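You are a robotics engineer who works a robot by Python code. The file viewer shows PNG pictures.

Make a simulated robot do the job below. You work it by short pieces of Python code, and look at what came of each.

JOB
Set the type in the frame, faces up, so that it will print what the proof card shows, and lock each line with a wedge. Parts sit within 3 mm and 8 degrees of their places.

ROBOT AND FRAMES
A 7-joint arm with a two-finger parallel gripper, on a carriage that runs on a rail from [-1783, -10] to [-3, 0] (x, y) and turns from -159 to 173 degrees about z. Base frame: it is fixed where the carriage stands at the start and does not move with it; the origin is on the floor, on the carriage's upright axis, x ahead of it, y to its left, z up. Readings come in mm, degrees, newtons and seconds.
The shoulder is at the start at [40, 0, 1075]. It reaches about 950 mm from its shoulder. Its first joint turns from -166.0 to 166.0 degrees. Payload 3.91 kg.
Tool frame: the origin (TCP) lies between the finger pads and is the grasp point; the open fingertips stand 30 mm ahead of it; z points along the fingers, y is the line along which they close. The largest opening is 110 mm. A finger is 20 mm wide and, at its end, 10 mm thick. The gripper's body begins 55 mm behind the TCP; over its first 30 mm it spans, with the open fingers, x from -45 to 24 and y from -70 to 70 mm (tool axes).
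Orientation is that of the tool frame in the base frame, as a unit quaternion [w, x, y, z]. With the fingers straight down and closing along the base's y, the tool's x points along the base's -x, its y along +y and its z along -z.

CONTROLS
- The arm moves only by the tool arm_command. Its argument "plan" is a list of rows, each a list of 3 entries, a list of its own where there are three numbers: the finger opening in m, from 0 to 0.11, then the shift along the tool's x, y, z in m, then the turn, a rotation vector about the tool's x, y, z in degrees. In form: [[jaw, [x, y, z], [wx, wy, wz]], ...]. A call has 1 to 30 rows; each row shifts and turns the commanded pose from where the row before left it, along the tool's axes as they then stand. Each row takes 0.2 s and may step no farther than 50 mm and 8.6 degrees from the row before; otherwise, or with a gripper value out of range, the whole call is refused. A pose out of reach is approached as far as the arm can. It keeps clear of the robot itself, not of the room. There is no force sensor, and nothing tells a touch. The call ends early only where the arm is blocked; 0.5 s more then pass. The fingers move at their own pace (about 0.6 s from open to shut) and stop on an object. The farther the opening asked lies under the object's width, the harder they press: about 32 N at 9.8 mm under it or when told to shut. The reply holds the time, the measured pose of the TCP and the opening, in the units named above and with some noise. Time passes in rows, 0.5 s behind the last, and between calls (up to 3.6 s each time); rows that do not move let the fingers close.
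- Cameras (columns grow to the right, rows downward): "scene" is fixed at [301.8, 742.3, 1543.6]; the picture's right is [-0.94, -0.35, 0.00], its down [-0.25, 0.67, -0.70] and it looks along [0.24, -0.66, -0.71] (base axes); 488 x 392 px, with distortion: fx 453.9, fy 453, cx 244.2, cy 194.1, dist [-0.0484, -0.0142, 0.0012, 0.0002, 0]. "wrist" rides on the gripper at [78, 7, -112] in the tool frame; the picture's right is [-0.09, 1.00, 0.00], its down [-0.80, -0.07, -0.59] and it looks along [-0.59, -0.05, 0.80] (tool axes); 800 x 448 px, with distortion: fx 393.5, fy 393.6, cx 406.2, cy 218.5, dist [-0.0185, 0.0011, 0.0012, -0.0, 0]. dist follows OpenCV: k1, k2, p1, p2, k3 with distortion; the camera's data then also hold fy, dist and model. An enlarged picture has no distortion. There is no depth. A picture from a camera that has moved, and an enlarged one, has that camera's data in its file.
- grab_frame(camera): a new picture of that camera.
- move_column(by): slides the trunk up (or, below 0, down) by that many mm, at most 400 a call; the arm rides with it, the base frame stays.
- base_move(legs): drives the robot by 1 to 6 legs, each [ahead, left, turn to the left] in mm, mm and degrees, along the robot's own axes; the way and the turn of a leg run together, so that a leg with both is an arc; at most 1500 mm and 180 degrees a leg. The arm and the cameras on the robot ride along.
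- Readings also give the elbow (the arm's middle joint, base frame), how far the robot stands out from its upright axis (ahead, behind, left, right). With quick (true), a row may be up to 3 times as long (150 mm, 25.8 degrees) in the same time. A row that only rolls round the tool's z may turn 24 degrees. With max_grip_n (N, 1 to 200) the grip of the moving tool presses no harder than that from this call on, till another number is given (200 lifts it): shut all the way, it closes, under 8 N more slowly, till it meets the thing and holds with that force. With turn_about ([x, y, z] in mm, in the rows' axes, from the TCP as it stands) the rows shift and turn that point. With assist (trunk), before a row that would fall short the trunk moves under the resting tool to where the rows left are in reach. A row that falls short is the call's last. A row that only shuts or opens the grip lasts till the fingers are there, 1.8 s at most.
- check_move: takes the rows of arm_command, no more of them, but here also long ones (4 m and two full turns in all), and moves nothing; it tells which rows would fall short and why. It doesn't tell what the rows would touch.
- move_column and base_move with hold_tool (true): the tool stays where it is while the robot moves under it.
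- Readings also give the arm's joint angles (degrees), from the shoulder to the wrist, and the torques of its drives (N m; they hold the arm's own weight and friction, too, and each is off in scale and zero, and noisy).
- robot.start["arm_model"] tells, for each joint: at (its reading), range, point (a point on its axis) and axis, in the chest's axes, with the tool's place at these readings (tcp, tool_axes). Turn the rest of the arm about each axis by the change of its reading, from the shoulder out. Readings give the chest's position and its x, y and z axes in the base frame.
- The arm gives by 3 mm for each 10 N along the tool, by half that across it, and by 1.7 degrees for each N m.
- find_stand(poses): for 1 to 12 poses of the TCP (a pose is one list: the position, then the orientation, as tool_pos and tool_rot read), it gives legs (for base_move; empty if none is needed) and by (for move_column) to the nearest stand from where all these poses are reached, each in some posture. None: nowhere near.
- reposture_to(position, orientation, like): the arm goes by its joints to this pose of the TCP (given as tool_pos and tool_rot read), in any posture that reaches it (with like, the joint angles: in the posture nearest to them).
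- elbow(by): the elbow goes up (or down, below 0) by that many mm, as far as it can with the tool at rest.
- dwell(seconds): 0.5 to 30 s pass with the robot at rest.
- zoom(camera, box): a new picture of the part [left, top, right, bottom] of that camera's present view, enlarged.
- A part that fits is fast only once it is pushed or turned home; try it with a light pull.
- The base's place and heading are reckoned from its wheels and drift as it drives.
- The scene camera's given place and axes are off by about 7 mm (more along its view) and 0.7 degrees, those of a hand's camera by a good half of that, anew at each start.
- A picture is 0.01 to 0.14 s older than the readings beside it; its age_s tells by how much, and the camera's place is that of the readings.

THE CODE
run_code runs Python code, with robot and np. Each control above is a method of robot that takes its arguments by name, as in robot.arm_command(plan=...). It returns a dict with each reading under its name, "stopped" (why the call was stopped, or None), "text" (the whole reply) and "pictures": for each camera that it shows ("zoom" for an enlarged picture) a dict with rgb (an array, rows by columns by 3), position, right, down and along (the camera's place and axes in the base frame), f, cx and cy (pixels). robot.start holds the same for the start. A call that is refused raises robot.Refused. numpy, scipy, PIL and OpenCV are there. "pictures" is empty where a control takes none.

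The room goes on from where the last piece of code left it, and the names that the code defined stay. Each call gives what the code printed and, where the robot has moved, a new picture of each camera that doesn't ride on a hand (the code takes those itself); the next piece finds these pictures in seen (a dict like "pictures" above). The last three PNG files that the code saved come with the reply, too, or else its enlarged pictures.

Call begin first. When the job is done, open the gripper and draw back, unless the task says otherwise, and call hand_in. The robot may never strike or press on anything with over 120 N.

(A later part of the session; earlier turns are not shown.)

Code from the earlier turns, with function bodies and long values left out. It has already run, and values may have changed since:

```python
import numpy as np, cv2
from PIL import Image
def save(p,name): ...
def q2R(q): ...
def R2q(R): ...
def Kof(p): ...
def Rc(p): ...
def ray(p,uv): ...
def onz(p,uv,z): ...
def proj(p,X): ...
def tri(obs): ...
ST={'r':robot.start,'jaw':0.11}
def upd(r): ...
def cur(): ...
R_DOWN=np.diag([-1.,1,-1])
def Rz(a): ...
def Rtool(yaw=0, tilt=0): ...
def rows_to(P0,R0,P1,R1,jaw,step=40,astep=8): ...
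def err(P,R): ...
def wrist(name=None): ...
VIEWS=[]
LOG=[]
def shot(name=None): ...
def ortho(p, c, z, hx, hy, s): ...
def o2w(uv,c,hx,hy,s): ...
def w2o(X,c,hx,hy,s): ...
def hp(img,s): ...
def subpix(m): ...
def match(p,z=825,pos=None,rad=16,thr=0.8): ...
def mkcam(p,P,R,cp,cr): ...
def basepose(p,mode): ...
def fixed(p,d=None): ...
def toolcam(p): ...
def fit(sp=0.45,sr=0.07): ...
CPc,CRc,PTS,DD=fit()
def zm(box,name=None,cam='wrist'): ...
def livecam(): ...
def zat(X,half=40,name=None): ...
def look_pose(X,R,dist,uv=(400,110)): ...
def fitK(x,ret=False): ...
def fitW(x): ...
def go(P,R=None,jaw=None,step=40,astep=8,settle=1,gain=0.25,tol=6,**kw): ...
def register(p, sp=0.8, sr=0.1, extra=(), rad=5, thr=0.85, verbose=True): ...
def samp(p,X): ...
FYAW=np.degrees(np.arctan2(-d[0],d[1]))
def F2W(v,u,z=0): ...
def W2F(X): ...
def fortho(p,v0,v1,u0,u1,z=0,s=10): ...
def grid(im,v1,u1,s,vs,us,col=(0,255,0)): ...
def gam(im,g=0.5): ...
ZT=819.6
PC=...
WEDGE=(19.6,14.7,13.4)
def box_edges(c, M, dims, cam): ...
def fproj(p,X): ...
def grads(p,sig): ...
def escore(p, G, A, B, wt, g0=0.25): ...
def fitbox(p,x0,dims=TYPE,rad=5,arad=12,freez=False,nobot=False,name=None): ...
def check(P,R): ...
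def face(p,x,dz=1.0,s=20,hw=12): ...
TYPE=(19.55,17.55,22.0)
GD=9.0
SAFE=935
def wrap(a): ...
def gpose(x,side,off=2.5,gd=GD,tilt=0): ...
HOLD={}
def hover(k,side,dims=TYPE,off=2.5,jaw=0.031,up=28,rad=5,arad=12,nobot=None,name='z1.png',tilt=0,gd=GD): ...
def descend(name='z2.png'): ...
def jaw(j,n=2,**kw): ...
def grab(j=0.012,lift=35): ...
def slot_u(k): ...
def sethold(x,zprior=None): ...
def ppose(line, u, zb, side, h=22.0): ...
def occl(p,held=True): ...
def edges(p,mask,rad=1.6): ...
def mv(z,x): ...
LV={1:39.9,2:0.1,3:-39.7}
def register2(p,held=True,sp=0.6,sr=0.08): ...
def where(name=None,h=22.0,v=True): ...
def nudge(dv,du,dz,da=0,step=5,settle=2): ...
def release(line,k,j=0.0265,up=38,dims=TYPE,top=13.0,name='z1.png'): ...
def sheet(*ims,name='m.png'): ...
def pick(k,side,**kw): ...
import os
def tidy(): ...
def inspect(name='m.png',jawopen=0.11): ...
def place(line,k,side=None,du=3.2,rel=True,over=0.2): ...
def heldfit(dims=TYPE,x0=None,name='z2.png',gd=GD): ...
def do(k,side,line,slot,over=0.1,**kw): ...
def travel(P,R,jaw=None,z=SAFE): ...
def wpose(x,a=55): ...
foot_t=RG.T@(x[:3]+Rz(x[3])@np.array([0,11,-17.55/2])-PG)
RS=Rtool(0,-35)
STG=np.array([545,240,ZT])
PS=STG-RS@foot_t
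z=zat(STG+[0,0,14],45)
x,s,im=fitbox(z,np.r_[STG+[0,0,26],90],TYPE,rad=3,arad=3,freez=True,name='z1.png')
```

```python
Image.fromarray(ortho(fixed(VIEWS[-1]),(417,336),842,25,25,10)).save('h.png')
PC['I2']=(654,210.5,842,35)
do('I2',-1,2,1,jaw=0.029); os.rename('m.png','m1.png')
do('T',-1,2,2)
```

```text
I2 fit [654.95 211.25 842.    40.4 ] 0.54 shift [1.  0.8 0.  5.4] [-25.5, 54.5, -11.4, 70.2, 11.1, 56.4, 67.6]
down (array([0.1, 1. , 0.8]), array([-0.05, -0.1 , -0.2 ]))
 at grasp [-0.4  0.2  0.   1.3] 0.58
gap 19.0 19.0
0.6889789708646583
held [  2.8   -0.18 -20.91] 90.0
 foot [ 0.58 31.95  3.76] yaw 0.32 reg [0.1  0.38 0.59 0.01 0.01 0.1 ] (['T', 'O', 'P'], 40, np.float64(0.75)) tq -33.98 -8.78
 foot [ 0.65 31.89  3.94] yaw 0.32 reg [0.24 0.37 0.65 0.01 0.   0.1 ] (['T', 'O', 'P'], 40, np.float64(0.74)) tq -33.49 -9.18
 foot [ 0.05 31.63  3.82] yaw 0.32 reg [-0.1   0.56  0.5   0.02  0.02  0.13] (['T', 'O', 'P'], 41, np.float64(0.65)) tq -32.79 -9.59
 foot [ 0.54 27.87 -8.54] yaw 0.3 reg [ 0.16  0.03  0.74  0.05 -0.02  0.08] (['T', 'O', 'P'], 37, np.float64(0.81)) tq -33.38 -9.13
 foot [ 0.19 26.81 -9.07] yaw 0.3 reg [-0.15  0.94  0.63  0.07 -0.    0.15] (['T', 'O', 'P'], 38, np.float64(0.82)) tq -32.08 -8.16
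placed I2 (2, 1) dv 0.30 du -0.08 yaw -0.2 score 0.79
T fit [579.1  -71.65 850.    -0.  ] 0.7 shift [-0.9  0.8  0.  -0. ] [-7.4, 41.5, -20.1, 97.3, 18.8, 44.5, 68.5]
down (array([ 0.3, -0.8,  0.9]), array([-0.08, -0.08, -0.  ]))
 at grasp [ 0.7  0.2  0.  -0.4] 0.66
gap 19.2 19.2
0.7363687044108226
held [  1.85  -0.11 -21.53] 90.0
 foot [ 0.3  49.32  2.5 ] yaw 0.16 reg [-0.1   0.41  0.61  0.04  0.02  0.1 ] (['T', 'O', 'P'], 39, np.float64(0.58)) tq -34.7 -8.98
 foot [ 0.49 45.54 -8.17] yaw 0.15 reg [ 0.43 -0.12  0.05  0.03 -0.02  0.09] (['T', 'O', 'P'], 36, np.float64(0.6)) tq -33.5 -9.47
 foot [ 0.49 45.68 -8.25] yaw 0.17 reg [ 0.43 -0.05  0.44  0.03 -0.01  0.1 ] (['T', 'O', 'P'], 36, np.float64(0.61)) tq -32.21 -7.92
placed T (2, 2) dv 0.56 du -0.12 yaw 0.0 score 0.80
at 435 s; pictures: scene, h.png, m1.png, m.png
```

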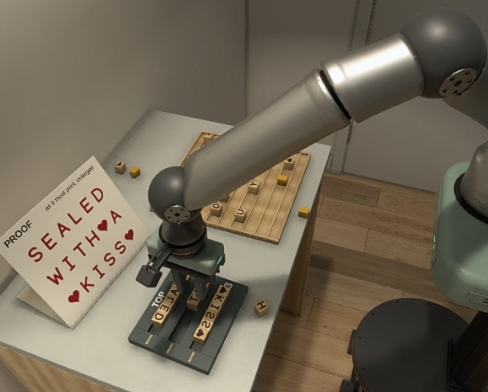

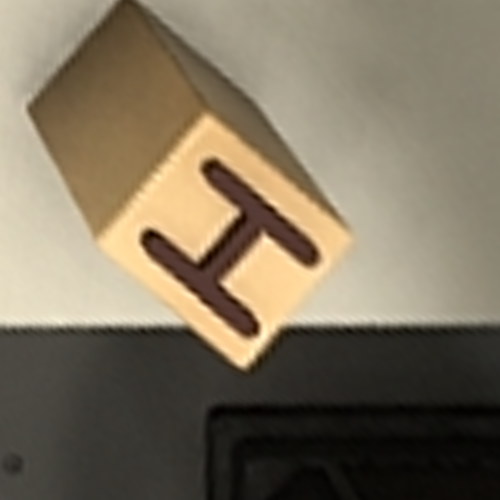

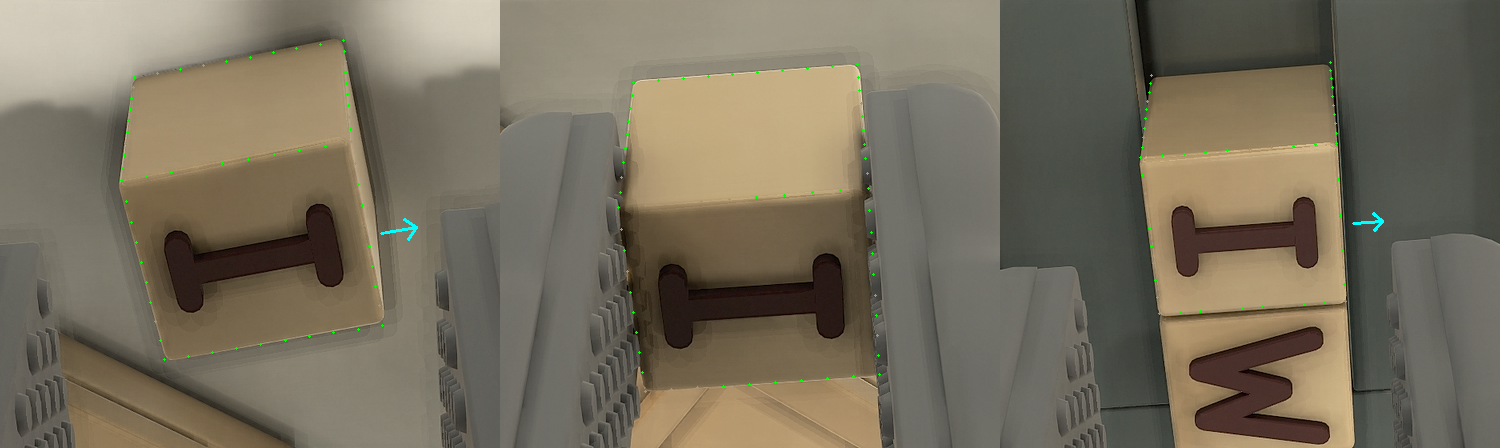

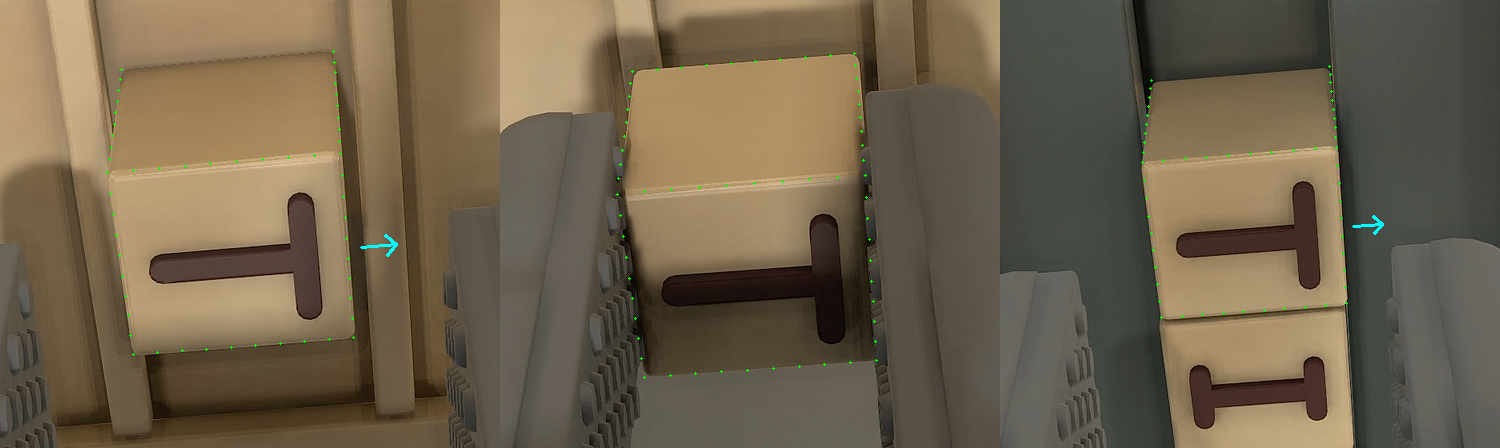

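```python
PC['H']=(418,338,842,49)
do('H',-1,2,3); os.rename('m.png','m1.png')
do('H1',-1,2,4)
```

```text
H fit [416.75 338.1  842.    49.2 ] 0.51 shift [-1.2  0.1  0.   0.2] [-47.9, 36.7, -7.5, 105.6, 7.5, 38.2, 77.1]
down (array([-0.6,  1.8, -0.9]), array([ 0.08,  0.21, -0.42]))
 at grasp [-1.2  0.9  0.  -0.5] 0.52
gap 19.2 19.2
0.6930798260834197
held [  3.1   -0.17 -21.  ] 90.0
 foot [-0.13 66.94  2.49] yaw 0.19 reg [-0.25 -0.17  0.8  -0.03  0.04  0.14] (['T', 'O', 'P'], 40, np.float64(0.66)) tq -34.46 -10.04
 foot [-0.33 63.82 -7.84] yaw 0.19 reg [-0.14 -0.04  0.21 -0.02  0.02  0.09] (['T', 'O', 'P'], 40, np.float64(0.75)) tq -34.03 -9.66
 foot [-0.09 63.17 -9.42] yaw 0.2 reg [ 0.46  0.06  0.71 -0.01  0.    0.12] (['T', 'O', 'P'], 39, np.float64(0.68)) tq -33.93 -8.41
placed H (2, 3) dv -0.05 du 0.10 yaw 0.5 score 0.79
H1 fit [472.65 -44.2  850.   180.55] 0.66 shift [ 0.1 -0.6  0.   0.6] [21.9, 29.5, 18.6, 120.0, -16.4, 33.1, -81.4]
down (array([-1.5, -0. , -0.1]), array([-0.08,  0.08, -0.06]))
 at grasp [-0.1  0.8  0.  -0.6] 0.66
gap 19.1 19.1
0.7476509545277958
held [  3.15  -0.11 -21.53] 90.0
 foot [ 0.26 84.74  3.8 ] yaw 0.34 reg [-0.26  0.2   0.49 -0.02  0.06  0.18] (['T', 'O', 'P'], 36, np.float64(0.53)) tq -35.88 -9.27
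 foot [-0.1  80.95 -8.77] yaw 0.33 reg [-0.   -0.36  0.5  -0.04  0.02  0.16] (['T', 'O', 'P'], 35, np.float64(0.56)) tq -34.49 -9.89
 foot [-0.23 81.9  -8.66] yaw 0.35 reg [-0.41 -0.03  0.65 -0.03  0.05  0.16] (['T', 'O', 'P'], 35, np.float64(0.55)) tq -35.43 -9.04
placed H1 (2, 4) dv -0.22 du 0.49 yaw 0.0 score 0.81
at 480 s; pictures: scene, m1.png, m.png
```

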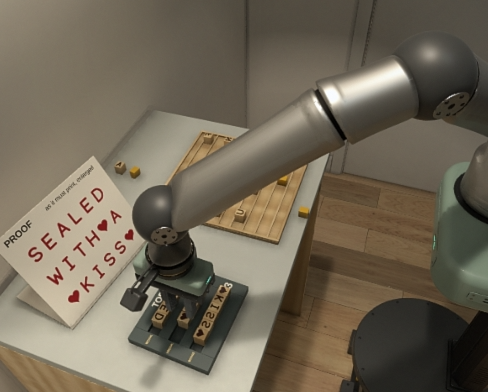

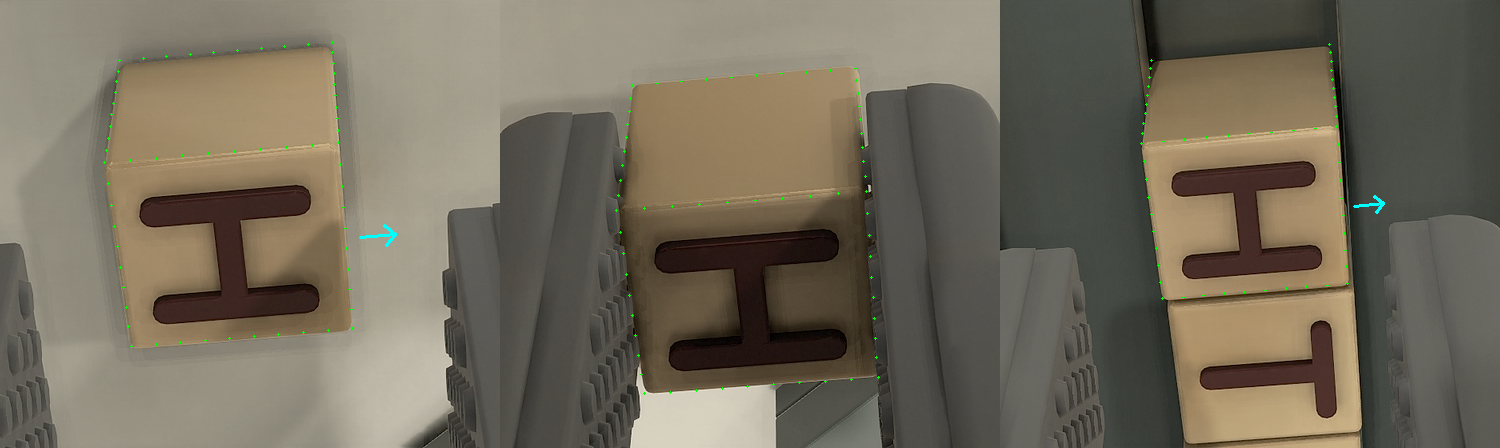

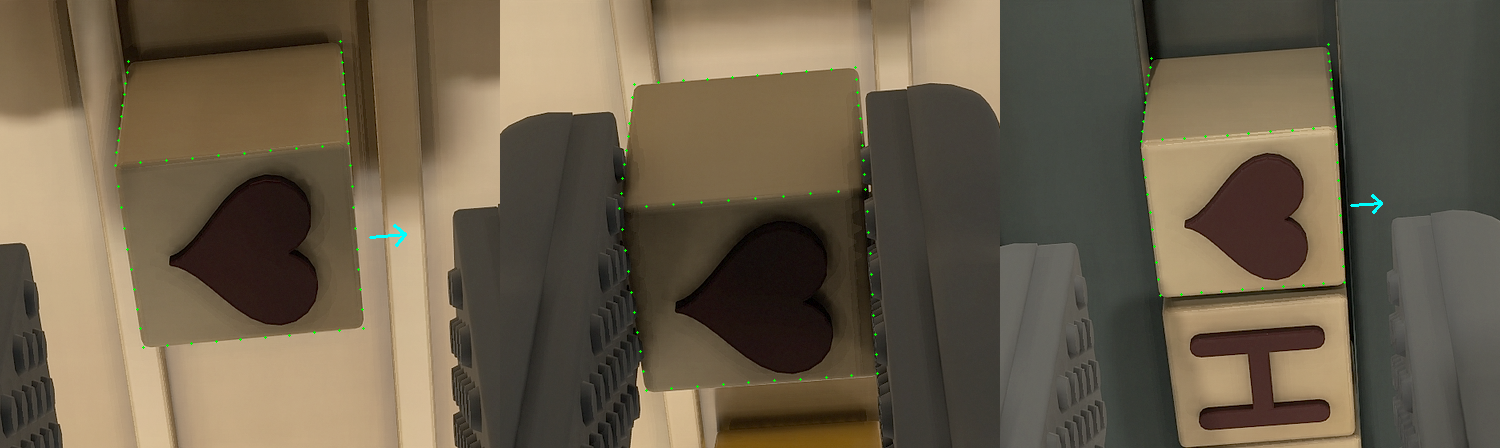

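```python
travel([600,90,SAFE],Rtool(0,-10),0.031)
PC['A2']=(846.5,89.6,842,-90)
hover('A2',+1,tilt=-28,gd=11,off=0); shot('s0.png')
```

```text
A2 fit [847.8   90.95 842.   -92.45] 0.63 shift [ 1.3  1.3  0.  -2.5] [-7.5, 66.0, -0.7, 50.7, -4.7, 35.6, 10.5]
at 486 s; pictures: scene, z1.png, s0.png
```

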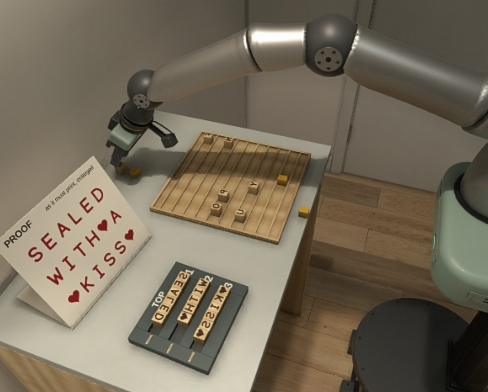

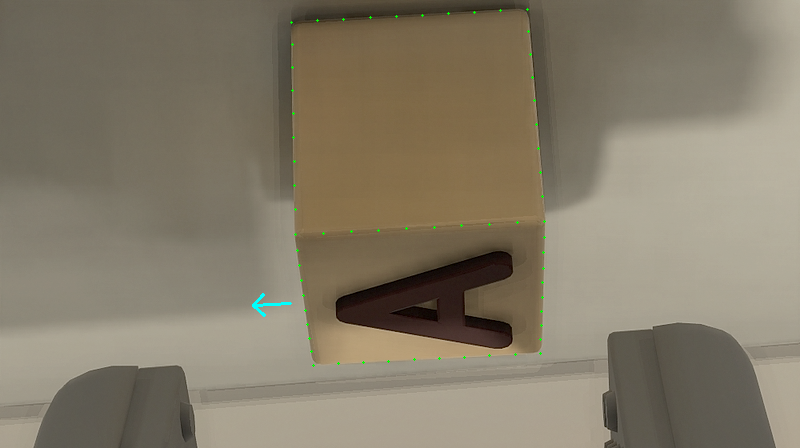

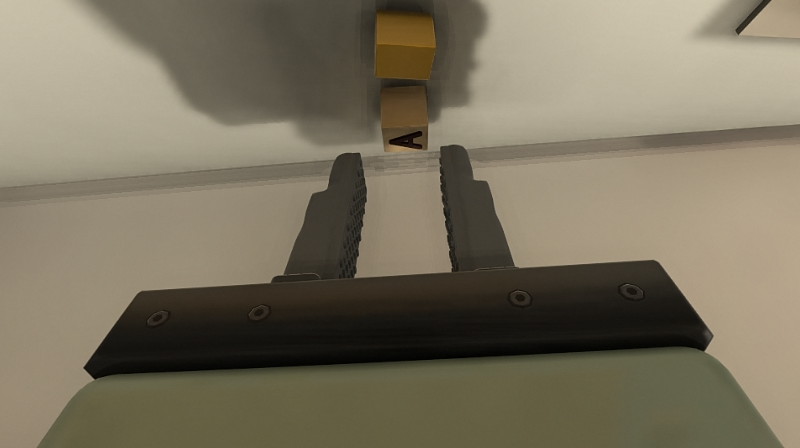

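```python
def relay(k,side,tilt,dims=TYPE,gd=11,stg=(545,240)):
    pick(k,side,tilt=tilt,gd=gd,off=0,dims=dims,rad=2.5,arad=3)
    x=PC[k]; y=(stg[0],stg[1],x[2],x[3]); P,R=gpose(y,side,0,gd,tilt)
    travel([600,110,SAFE],R); travel(P+[0,0,25],R); go(P+[0,0,4],R,step=10,settle=2,gain=0); print(LOG[-1][2],ST['r']['joint torques'])
    go(P+[0,0,-0.3],R,step=2,settle=2,gain=0); print(LOG[-1][2],ST['r']['joint torques'])
    jaw(0.033,3); go(P-12*R[:,2]+[0,0,8],R,step=8,settle=0,gain=0); go(P-30*R[:,2]+[0,0,45],R,step=20,settle=0,gain=0)
    PC[k]=y; go([stg[0]-10,stg[1],SAFE],Rtool(0,0))
relay('A2',+1,-28)
hover('A2',+1)
```

```text
A2 fit [848.8   89.9  842.   -92.65] 0.57 shift [ 1.  -1.   0.  -0.2] [-8.7, 66.5, -2.4, 49.6, -4.7, 36.5, 13.9]
down (array([-0.3, -2.1,  0. ]), array([ 0.16, -0.02, -0.38]))
 at grasp [-2.   0.6  0.   0.4] 0.64
gap 19.2 19.2
(array([-0.3,  0.9, -0.2]), array([-0.08,  0.1 ,  0.15])) [-0.2, -26.48, -2.89, -7.05, -0.01, -0.37, 0.0]
(array([ 0.3, -0.2,  0.6]), array([-0.08,  0.1 ,  0.15])) [0.11, -27.11, -2.74, -6.38, -0.13, -0.45, -0.03]
A2 fit [544.5 240.2 842.  -92.8] 0.59 shift [-0.5  0.2  0.  -0.2] [-30.6, 42.6, -7.3, 93.7, 6.9, 44.0, 22.8]
at 505 s; pictures: scene, z1.png
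```

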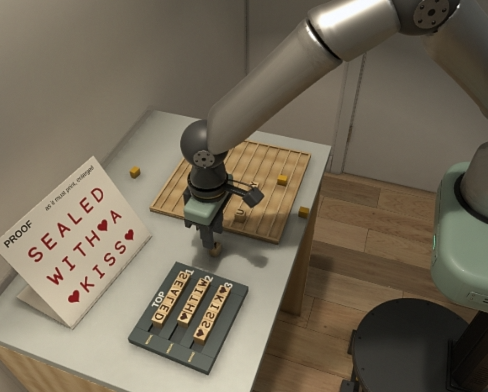

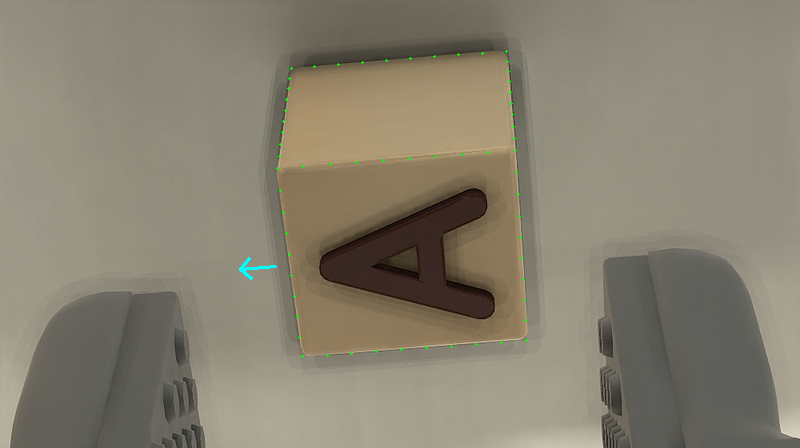

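```python
do('A2',+1,2,5,over=0.3); os.rename('m.png','m1.png'); inspect()
```

```text
A2 fit [545.  240.2 842.  -92.6] 0.6 shift [0.5 0.  0.  0.2] [-30.6, 42.5, -7.3, 93.8, 6.9, 44.1, 22.8]
down (array([ 0.4,  0.6, -0.3]), array([-0.12, -0.11, -0.04]))
 at grasp [-0.3  0.5  0.  -0.2] 0.55
gap 19.1 19.1
0.756037801308019
held [ -2.84  -0.15 -21.18] 90.0
 foot [  1.07 103.31   2.67] yaw -0.14 reg [ 0.39 -0.13  0.48  0.01  0.07 -0.02] (['w2', 'w3', 'T', 'O', 'P'], 29, np.float64(0.75)) tq -36.94 -9.63
 foot [  0.14 102.9    2.71] yaw -0.13 reg [-0.14 -0.53  0.72  0.01  0.11 -0.02] (['w2', 'w3', 'T', 'O', 'P'], 28, np.float64(0.72)) tq -35.77 -10.2
 foot [ 0.4  99.75 -8.64] yaw -0.12 reg [ 0.59 -0.07  0.8  -0.07  0.05  0.05] (['w2', 'w3', 'T', 'O', 'P'], 29, np.float64(0.67)) tq -35.86 -10.1
 foot [ 0.01 99.56 -9.19] yaw -0.08 reg [ 0.01 -0.67  0.67 -0.05  0.05  0.07] (['w2', 'T', 'O', 'P'], 29, np.float64(0.43)) tq -35.5 -10.2
placed A2 (2, 5) dv -0.26 du 0.14 yaw -0.6 score 0.76
[ 0.25  0.32  0.02 -0.08 -0.03  0.04] (['1', '2', '3', 'w2', 'w3', 'T', 'O', 'P'], 43, np.float64(0.76))
(1, 0) S2 dv 0.30 du 0.01 yaw -1.5 score 0.70
(1, 1) E1 dv 0.26 du -0.14 yaw 0.2 score 0.70
(1, 2) A1 dv -0.34 du -0.22 yaw 0.5 score 0.62
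(1, 3) L dv -0.33 du -0.37 yaw 0.9 score 0.61
(1, 4) E2 dv -0.35 du -0.92 yaw 0.5 score 0.66
(1, 5) D dv 0.12 du -1.35 yaw 0.9 score 0.74
(2, 0) W dv 0.10 du -0.04 yaw -1.5 score 0.72
(2, 1) I2 dv 0.21 du -0.24 yaw -2.0 score 0.70
(2, 2) T dv 0.31 du -0.18 yaw 0.0 score 0.72
(2, 3) H dv 0.03 du -0.60 yaw 0.2 score 0.73
(2, 4) H1 dv -0.01 du 0.30 yaw 0.5 score 0.75
(2, 5) A2 dv -0.11 du 0.14 yaw 1.1 score 0.69
(3, 0) H2 dv 0.11 du -0.24 yaw 0.3 score 0.78
(3, 1) K dv 0.58 du -0.62 yaw -0.2 score 0.77
(3, 2) I1 dv 0.39 du -0.88 yaw -0.4 score 0.71
(3, 3) S3 dv 0.73 du -0.51 yaw 0.0 score 0.78
(3, 4) S1 dv -0.07 du -0.60 yaw 0.0 score 0.74
(3, 5) H3 dv 0.73 du -0.56 yaw -0.2 score 0.78
at 526 s; pictures: scene, m1.png, m.png
```

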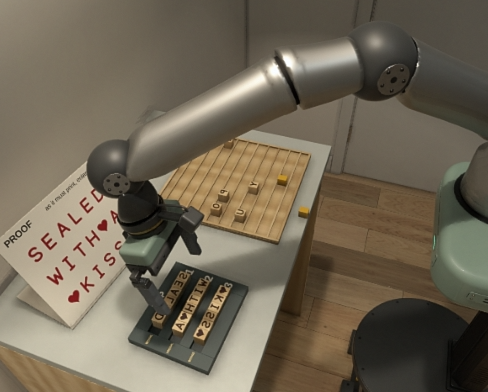

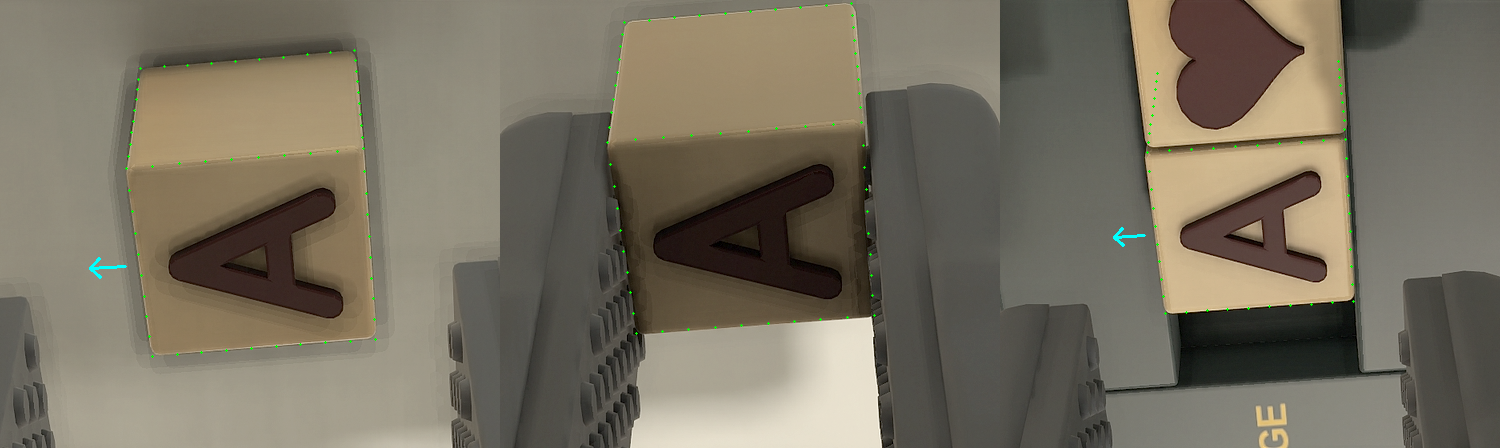

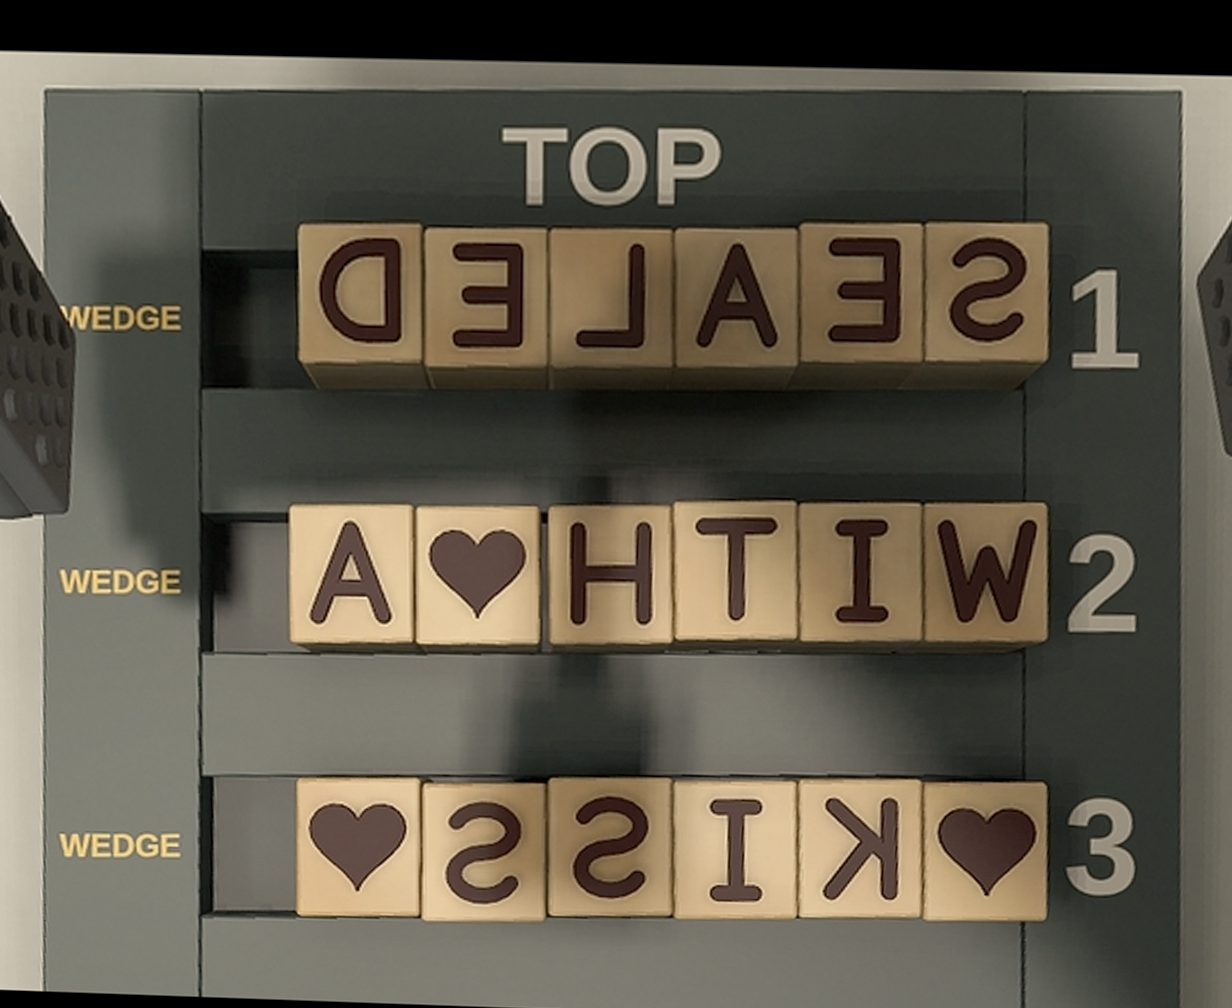

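```python
def wheld(gd,name='z2.png'):
    X=ST['P']+ST['R']@np.array([0,0,27.]); z=zat(X,45); q=mkcam(z,np.zeros(3),R_DOWN,CPc,CRc)
    l,w=19.6/2,14.7/2
    E=[((-w,-l,0),(-w,l,0),1),((w,-l,0),(w,l,0),1),((-w,-l,-13.3),(-w,l,-13.3),.5),((-4.95,-l,-20.1),(-4.95,l,-20.1),1)]
    for s in(-1,1): E+=[((-w,s*l,0),(-w,s*l,-13.3),.3),((-w,s*l,-13.3),(-4.95,s*l,-20.1),.3),((-w,s*l,0),(w,s*l,0),.2)]
    A=np.array([e[0] for e in E]);B=np.array([e[1] for e in E]);wt=np.array([e[2] for e in E])
    X=np.stack(np.meshgrid(np.arange(-8,8,.05),[-.35,-.17,0.],np.arange(-2,2.01,.25)-30+gd,indexing='ij'),-1).reshape(-1,3)
    s=escore(q,grads(q,2.4),A+X[:,None],B+X[:,None],wt,g0=.12); x=X[np.argmax(s)]
    im=gam(q['rgb'],0.7).copy()
    for a,b in zip(A,B):
        for u in fproj(q,np.linspace(a+x,b+x,10)): cv2.circle(im,tuple(np.round(u).astype(int).tolist()),1,(0,255,0),-1)
    HOLD['im2']=im; Image.fromarray(im).save(name); print('wedge in grip',x.round(2),s.max().round(2))
    return np.r_[x[0],-0.17,x[2],90],float(s.max())
_heldfit=heldfit
def heldfit(dims=TYPE,x0=None,name='z2.png',gd=GD):
    return _heldfit(dims,x0,name,gd) if dims==TYPE else wheld(gd,name)
PC['w1']=(471.0,16,848,0)
pick('w1',-1,dims=WEDGE,off=4.0,gd=7.5,jaw=0.030)
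```

```text
w1 fit [470.75  15.3  848.    -0.2 ] 0.58 shift [-0.2 -0.7  0.  -0.2] [-22.8, 30.1, -23.8, 120.4, 21.4, 33.5, 73.6]
down (array([ 0.1, -0.4,  1.4]), array([-0.16,  0.  ,  0.36]))
 at grasp [ 0.1 -0.2  0.   0.3] 0.62
gap 19.1 19.1
wedge in grip [  4.7   0.  -23.5] 0.7
0.6987397968734125
held [  4.3   -0.13 -22.85] 90.0
at 534 s; pictures: scene, z1.png, z2.png
```

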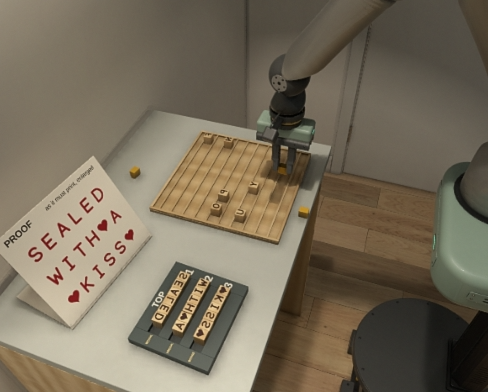

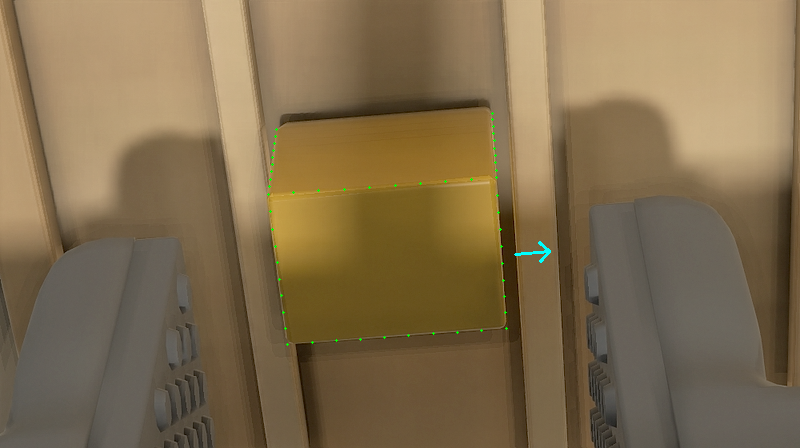

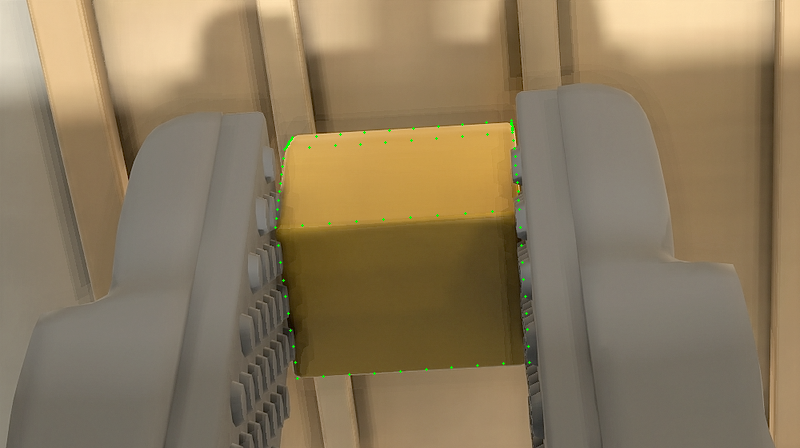

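```python
def placew(line,u):
    H=20.0; P,R=ppose(line,u,22,HOLD['side'],h=H); travel(P,R)
    f,a,q=where(h=H); assert abs(f[0]-LV[line])<3 and abs(f[1]-u)<3
    nudge(LV[line]-f[0],u-f[1],9-f[2],-a if abs(a)>0.5 else 0,step=8)
    f,a,q=where(h=H)
    nudge(LV[line]-f[0],u-f[1],2.4-f[2],step=4)
    for i in range(3):
        f,a,q=where(h=H)
        if abs(f[0]-LV[line])<0.38 and abs(f[1]-u)<0.7: break
        nudge(0.8*(LV[line]-f[0]),0.8*(u-f[1]),0)
    nudge(0,0,-2.5-f[2],step=3); f,a,q=where(h=H)
    if f[2]>-1.3:
        nudge(0,0,5); raise RuntimeError('did not enter')
    nudge(0,0,-8.6-f[2],step=3); f,a,q=where(h=H)
    zat(F2W(LV[line],u,5),55,'z1.png'); return f
HOLD['c']=np.array([4.55,-0.15,-23.2])
f=placew(1,115.7); shot('s0.png')
```

```text
foot [ 39.64 116.72  22.77] yaw -0.04 reg [ 0.48 -0.12  0.56 -0.01  0.17  0.  ] (['w2', 'w1'], 20, np.float64(1.27)) tq -38.91 -9.9
 foot [ 40.51 115.84   8.98] yaw -0.06 reg [ 0.56 -0.15  0.72 -0.01  0.18  0.  ] (['w2', 'w1'], 17, np.float64(1.26)) tq -38.6 -9.77
 foot [ 39.47 115.23   2.65] yaw -0.06 reg [ 0.4  -0.37  1.38 -0.02  0.22 -0.01] (['w2', 'w1'], 17, np.float64(1.14)) tq -38.72 -9.87
 foot [ 40.48 115.62   2.62] yaw -0.05 reg [ 0.94  0.03  0.8  -0.01  0.18 -0.  ] (['w2', 'w1'], 17, np.float64(1.24)) tq -39.1 -9.77
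 foot [ 39.62 115.84   2.45] yaw -0.06 reg [ 0.7  -0.18  1.15 -0.02  0.21  0.  ] (['w2', 'w1'], 17, np.float64(1.17)) tq -37.84 -10.42
 foot [ 39.34 116.52  -2.66] yaw -0.04 reg [ 0.16  0.7   0.14  0.02  0.14 -0.02] (['w2'], 16, np.float64(1.42)) tq -39.0 -9.47
 foot [ 39.35 115.75  -8.82] yaw -0.02 reg [ 0.3   0.27  0.37  0.    0.15 -0.01] (['w2'], 15, np.float64(1.43)) tq -37.86 -9.95
at 544 s; pictures: scene, z1.png, s0.png
```

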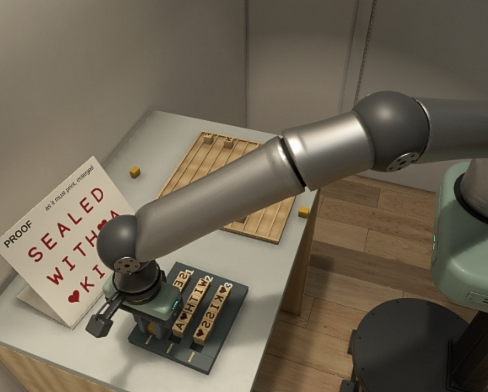

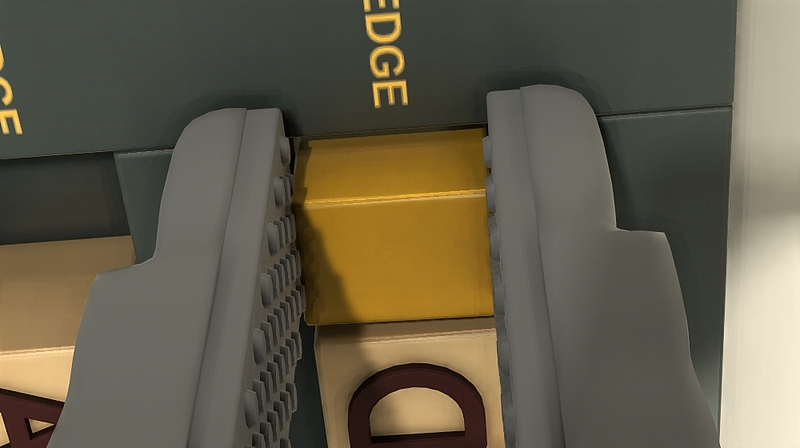

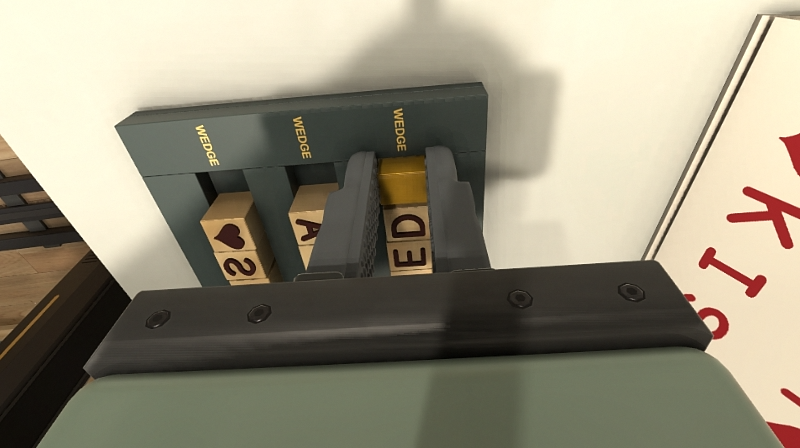

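```python
for dz in (-1.5,-2.0): nudge(0,0,dz,step=2); f,a,q=where(h=20.)
za=zat(F2W(LV[1],115.7,5),55,'z1.png')
for dz in (3.0,2.5): nudge(0,0,dz,step=2); f,a,q=where(h=20.)
zb=zat(F2W(LV[1],115.7,5),55,'z2.png')
```

```text
foot [ 39.41 115.91  -8.96] yaw -0.04 reg [ 0.44  0.39  0.82 -0.    0.17 -0.02] (['w2'], 15, np.float64(1.46)) tq -36.74 -8.75
 foot [ 39.8  116.77  -8.76] yaw -0.06 reg [ 0.73  0.51  1.63  0.    0.15 -0.01] (['w2'], 15, np.float64(1.47)) tq -31.92 -6.8
 foot [ 39.78 116.8   -8.71] yaw -0.06 reg [ 0.68  0.56  0.73  0.01  0.13 -0.01] (['w2'], 15, np.float64(1.53)) tq -37.46 -7.65
 foot [ 39.8  116.83  -8.59] yaw -0.06 reg [ 0.6   0.55  0.01  0.02  0.1  -0.01] (['w2'], 15, np.float64(1.6)) tq -40.19 -9.21
at 547 s; pictures: scene, z1.png, z2.png
```

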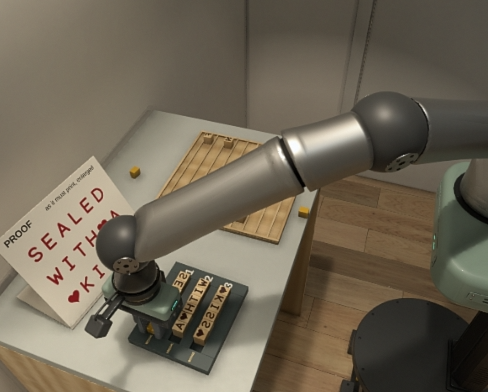

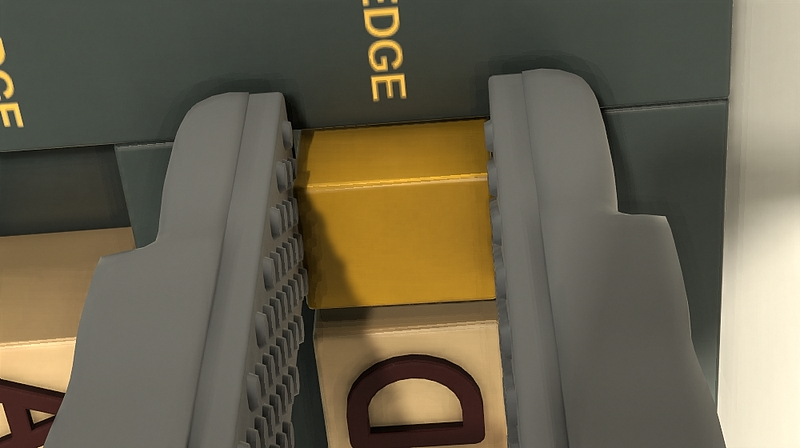

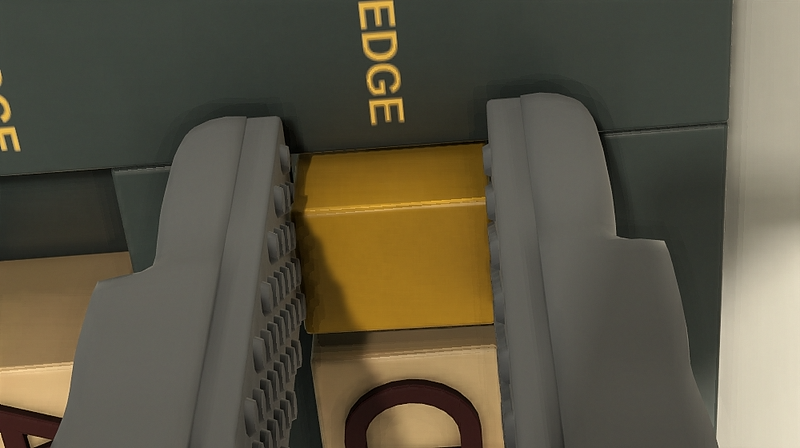

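```python
nudge(0,0,1.5,step=2); f,a,q=where(h=20.)
zb=zat(F2W(LV[1],115.7,5),55,'z2.png')
```

```text
foot [ 39.63 115.3   -4.67] yaw -0.07 reg [ 0.72 -0.26  0.81 -0.02  0.17 -0.02] (['w2', 'w1'], 16, np.float64(1.13)) tq -38.01 -10.68
at 548 s; pictures: scene, z2.png
```

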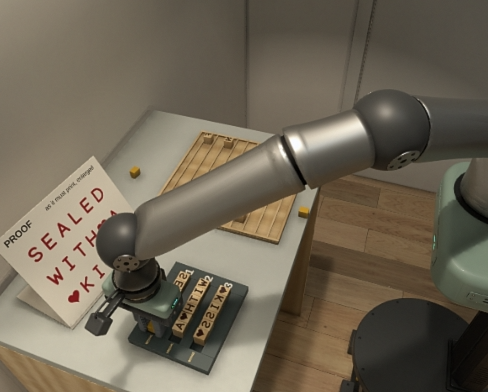

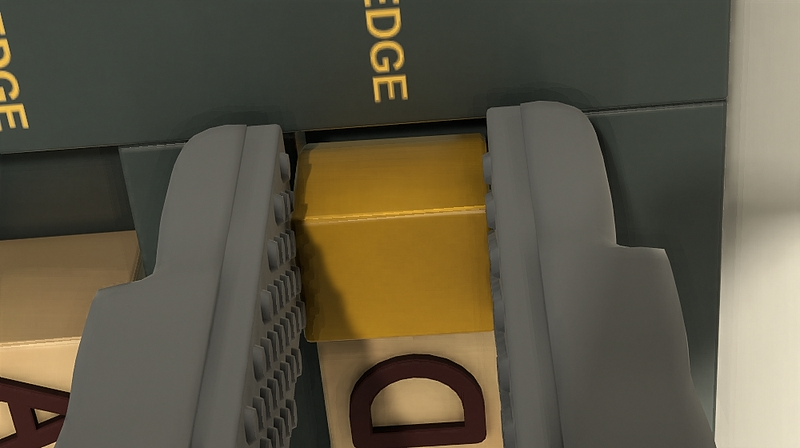

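```python
nudge(LV[1]-f[0],116.3-f[1],-8.6-f[2],step=2); f,a,q=where(h=20.)
Pc=ST['P'].copy()
for dz in (-2.0,-2.0): nudge(0,0,dz,step=2); f,a,q=where(h=20.)
for dz in (3.0,2.3): nudge(0,0,dz,step=2); f,a,q=where(h=20.)
nudge(0,0,-1.5,step=2); f,a,q=where(h=20.)
zb=zat(F2W(LV[1],115.7,5),55,'z2.png')
```

```text
foot [ 39.4  116.32  -8.49] yaw -0.04 reg [ 0.1  -0.27  0.36 -0.02  0.17 -0.  ] (['w2'], 15, np.float64(1.4)) tq -38.04 -9.81
 foot [ 39.98 116.7   -9.1 ] yaw -0.04 reg [ 0.12 -0.26  0.99 -0.03  0.22 -0.  ] (['w2'], 15, np.float64(1.29)) tq -35.1 -8.74
 foot [ 40.08 116.86  -9.12] yaw -0.03 reg [ 0.5  -0.21  2.18 -0.03  0.17 -0.  ] (['w2'], 15, np.float64(1.52)) tq -31.86 -7.48
 foot [ 39.61 116.62  -9.04] yaw -0.06 reg [ 0.21 -0.32  1.55 -0.03  0.21  0.  ] (['w2'], 15, np.float64(1.28)) tq -35.19 -8.18
 foot [ 39.41 116.49  -7.96] yaw -0.07 reg [ 0.22 -0.26  0.38 -0.02  0.14  0.  ] (['w2'], 15, np.float64(1.44)) tq -38.76 -10.48
 foot [ 39.45 116.59  -8.94] yaw -0.04 reg [ 0.15 -0.05  0.33 -0.01  0.16 -0.01] (['w2'], 15, np.float64(1.38)) tq -37.1 -9.98
at 553 s; pictures: scene, z2.png
```

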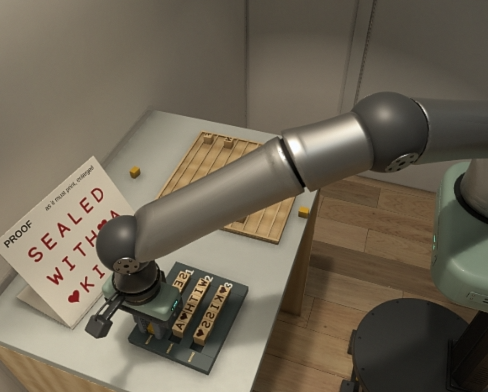

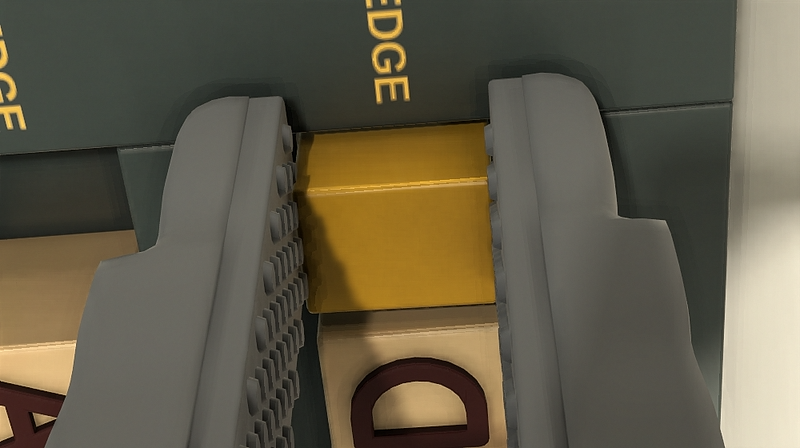

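```python
def zcmd(): return W2F(ST['P'])[2]+HOLD['c'][2]-20
def stepz(dz,n=4):
    nudge(0,0,dz,step=2,settle=n); f,a,q=where(h=20.,v=False); t=ST['r']['joint torques']
    print('cmd %.1f  foot %s  tq %.1f %.1f'%(zcmd(),f.round(2),t[1],t[3])); return f
for dz in (-3,-3,-1): stepz(dz)
for dz in (4,2.5,1,1,1,1): f=stepz(dz)
```

```text
cmd -12.7  foot [ 39.6  116.68  -9.16]  tq -33.4 -7.8
OFF (array([0.6, 1. , 6.8]), array([-0.  , -0.04, -0.05])) time: 555.2
tool_pos: [574.7, 445.1, 871.4]
tool_rot: [0.0, 0.725, 0.689, 0.0]
finger_gap: 19.1
joint angles: [-48.7, 65.7, -21.0, 52.9, 21.3, 64.7, 123.1]
joint torques: [0.26, -28.64, -1.64, -5.72, -0.06, -0.42, -0.06]
elbow: [287.5, 262.6, 1197.0]
joints allow a turn about the tool's z of: [60.0, -320.0]
trunk travel left (down, up): [-520.0, 70.0]
robot x, y, heading: [0.7, -2.3, 0.1]
stands out: [632.0, 1994.0, 548.0, 209.0]
chest position: [-1.4, -0.7, 1073.8]
chest axes: [[1.0, 0.0, 0.0006], [0.0, 1.0, 0.0004], [-0.0006, -0.0004, 1.0]]
Traceback (most recent call last):
  File "code65", line 6, in <module>
    for dz in (-3,-3,-1): stepz(dz)
                          ~~~~~^^^^
  File "code65", line 4, in stepz
    nudge(0,0,dz,step=2,settle=n); f,a,q=where(h=20.,v=False); t=ST['r']['joint torques']
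    ~~~~~^^^^^^^^^^^^^^^^^^^^^^^^
  File "code29", line 27, in nudge
    go(ST['P']+Rz(FYAW)@np.array([dv,du,dz],float),Rz(da)@ST['R'],step=step,settle=settle,gain=0)
    ~~^^^^^^^^^^^^^^^^^^^^^^^^^^^^^^^^^^^^^^^^^^^^^^^^^^^^^^^^^^^^^^^^^^^^^^^^^^^^^^^^^^^^^^^^^^^
  File "code20", line 14, in go
    print('OFF',e,r['text']); ST['P'],ST['R']=cur(); ST['Rt']=ST['R']; raise RuntimeError('off target')
                                                                       ^^^^^^^^^^^^^^^^^^^^^^^^^^^^^^^^
RuntimeError: off target
at 555 s; pictures: scene
```

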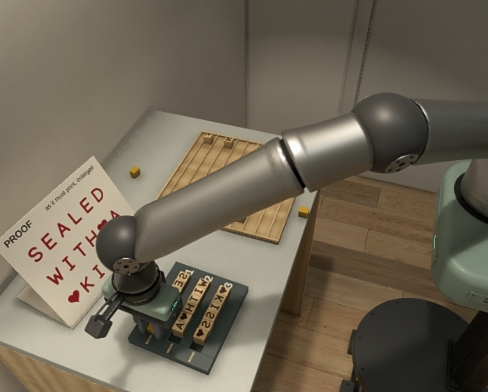

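```python
ST['P']=LOG[-1][0].copy(); ST['R']=LOG[-1][1].copy(); ST['Rt']=ST['R'].copy()
def nudge(dv,du,dz,da=0,step=5,settle=2,tol=6):
    go(ST['P']+Rz(FYAW)@np.array([dv,du,dz],float),Rz(da)@ST['R'],step=step,settle=settle,gain=0,tol=tol)
def stepz(dz,n=4):
    nudge(0,0,dz,step=2,settle=n,tol=14); f,a,q=where(h=20.,v=False); t=ST['r']['joint torques']
    print('cmd %.1f  foot %s  tq %.1f %.1f'%(zcmd(),f.round(2),t[1],t[3])); return f
for dz in (-2,5,3,1,1,1,1): f=stepz(dz)
```

```text
cmd -17.7  foot [ 40.3  116.69 -10.21]  tq -24.0 -4.3
cmd -12.7  foot [ 39.75 116.83  -9.31]  tq -32.7 -7.3
cmd -9.7  foot [ 39.62 116.92  -8.84]  tq -37.9 -9.9
cmd -8.7  foot [ 39.61 116.87  -7.86]  tq -38.4 -10.2
cmd -7.7  foot [ 39.67 116.88  -6.82]  tq -38.2 -10.1
cmd -6.7  foot [ 39.72 116.85  -5.93]  tq -38.3 -10.1
cmd -5.7  foot [ 39.7  116.83  -4.97]  tq -38.4 -10.3
at 564 s; pictures: scene
```

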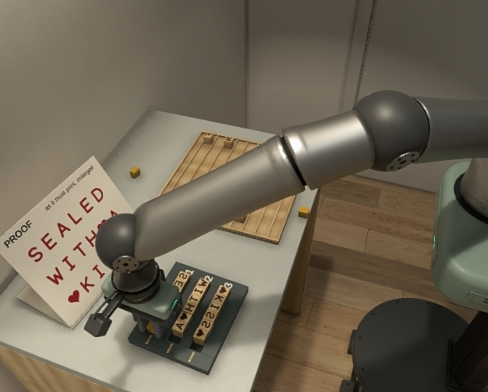

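```python
nudge(LV[1]-f[0],116.1-f[1],-8.4-f[2],step=2); f,a,q=where(h=20.)
f=stepz(-1.5,2); f=stepz(-1.2,2); f=stepz(1.2,2)
release(1,6,dims=(19.6,14.7,8.0),top=11.0,name='z3.png')
```

```text
foot [ 40.21 115.9   -8.5 ] yaw -0.0 reg [ 0.32 -0.21  0.06 -0.01  0.1  -0.  ] (['w2'], 15, np.float64(1.4)) tq -38.42 -10.09
cmd -10.7  foot [ 40.2  115.91  -8.99]  tq -36.3 -8.7
cmd -11.9  foot [ 40.21 115.91  -9.05]  tq -34.4 -8.4
cmd -10.7  foot [ 40.23 115.91  -9.01]  tq -36.2 -8.6
placed w1 (1, 6) dv 0.52 du -0.32 yaw -0.6 score 0.83
at 569 s; pictures: scene, z3.png
```

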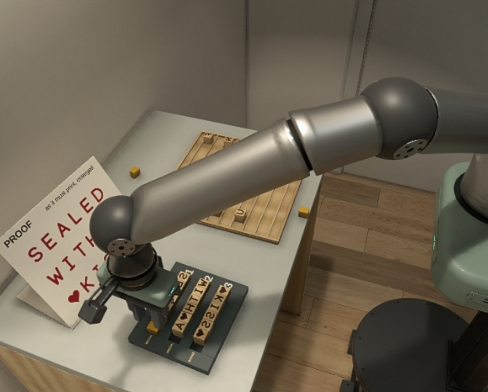

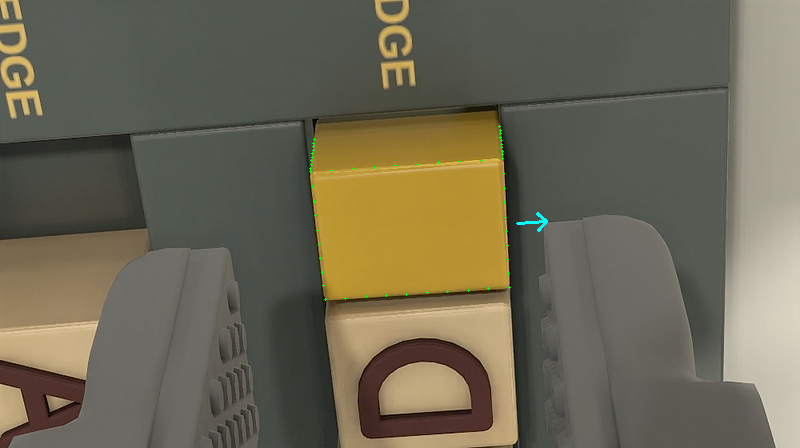

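```python
PC['w2']=(403.0,88.3,839.7,0)
hover('w2',+1,dims=WEDGE,off=4.0,gd=7.5,jaw=0.028)
pick('w2',+1,dims=WEDGE,off=4.0,gd=7.5,jaw=0.028,rad=2.5,arad=3)
```

```text
w2 fit [402.2   88.5  839.7   -0.95] 0.75 shift [-0.8  0.2  0.  -1. ] [-1.2, 24.7, 14.6, 131.1, -14.2, 25.6, -62.6]
w2 fit [402.8   88.95 839.7   -0.75] 0.75 shift [0.6 0.5 0.  0.2] [-1.5, 24.6, 14.4, 131.3, -14.0, 25.5, -61.8]
down (array([-0.4,  0.4, -0.5]), array([ 0.  ,  0.  , -0.06]))
 at grasp [-0.2 -0.9  0.  -0. ] 0.75
gap 19.1 19.1
wedge in grip [ -5.3   0.  -21.5] 0.79
0.7874348538130392
held [ -4.94  -0.21 -22.15] 90.0
at 582 s; pictures: scene, z1.png, z2.png
```

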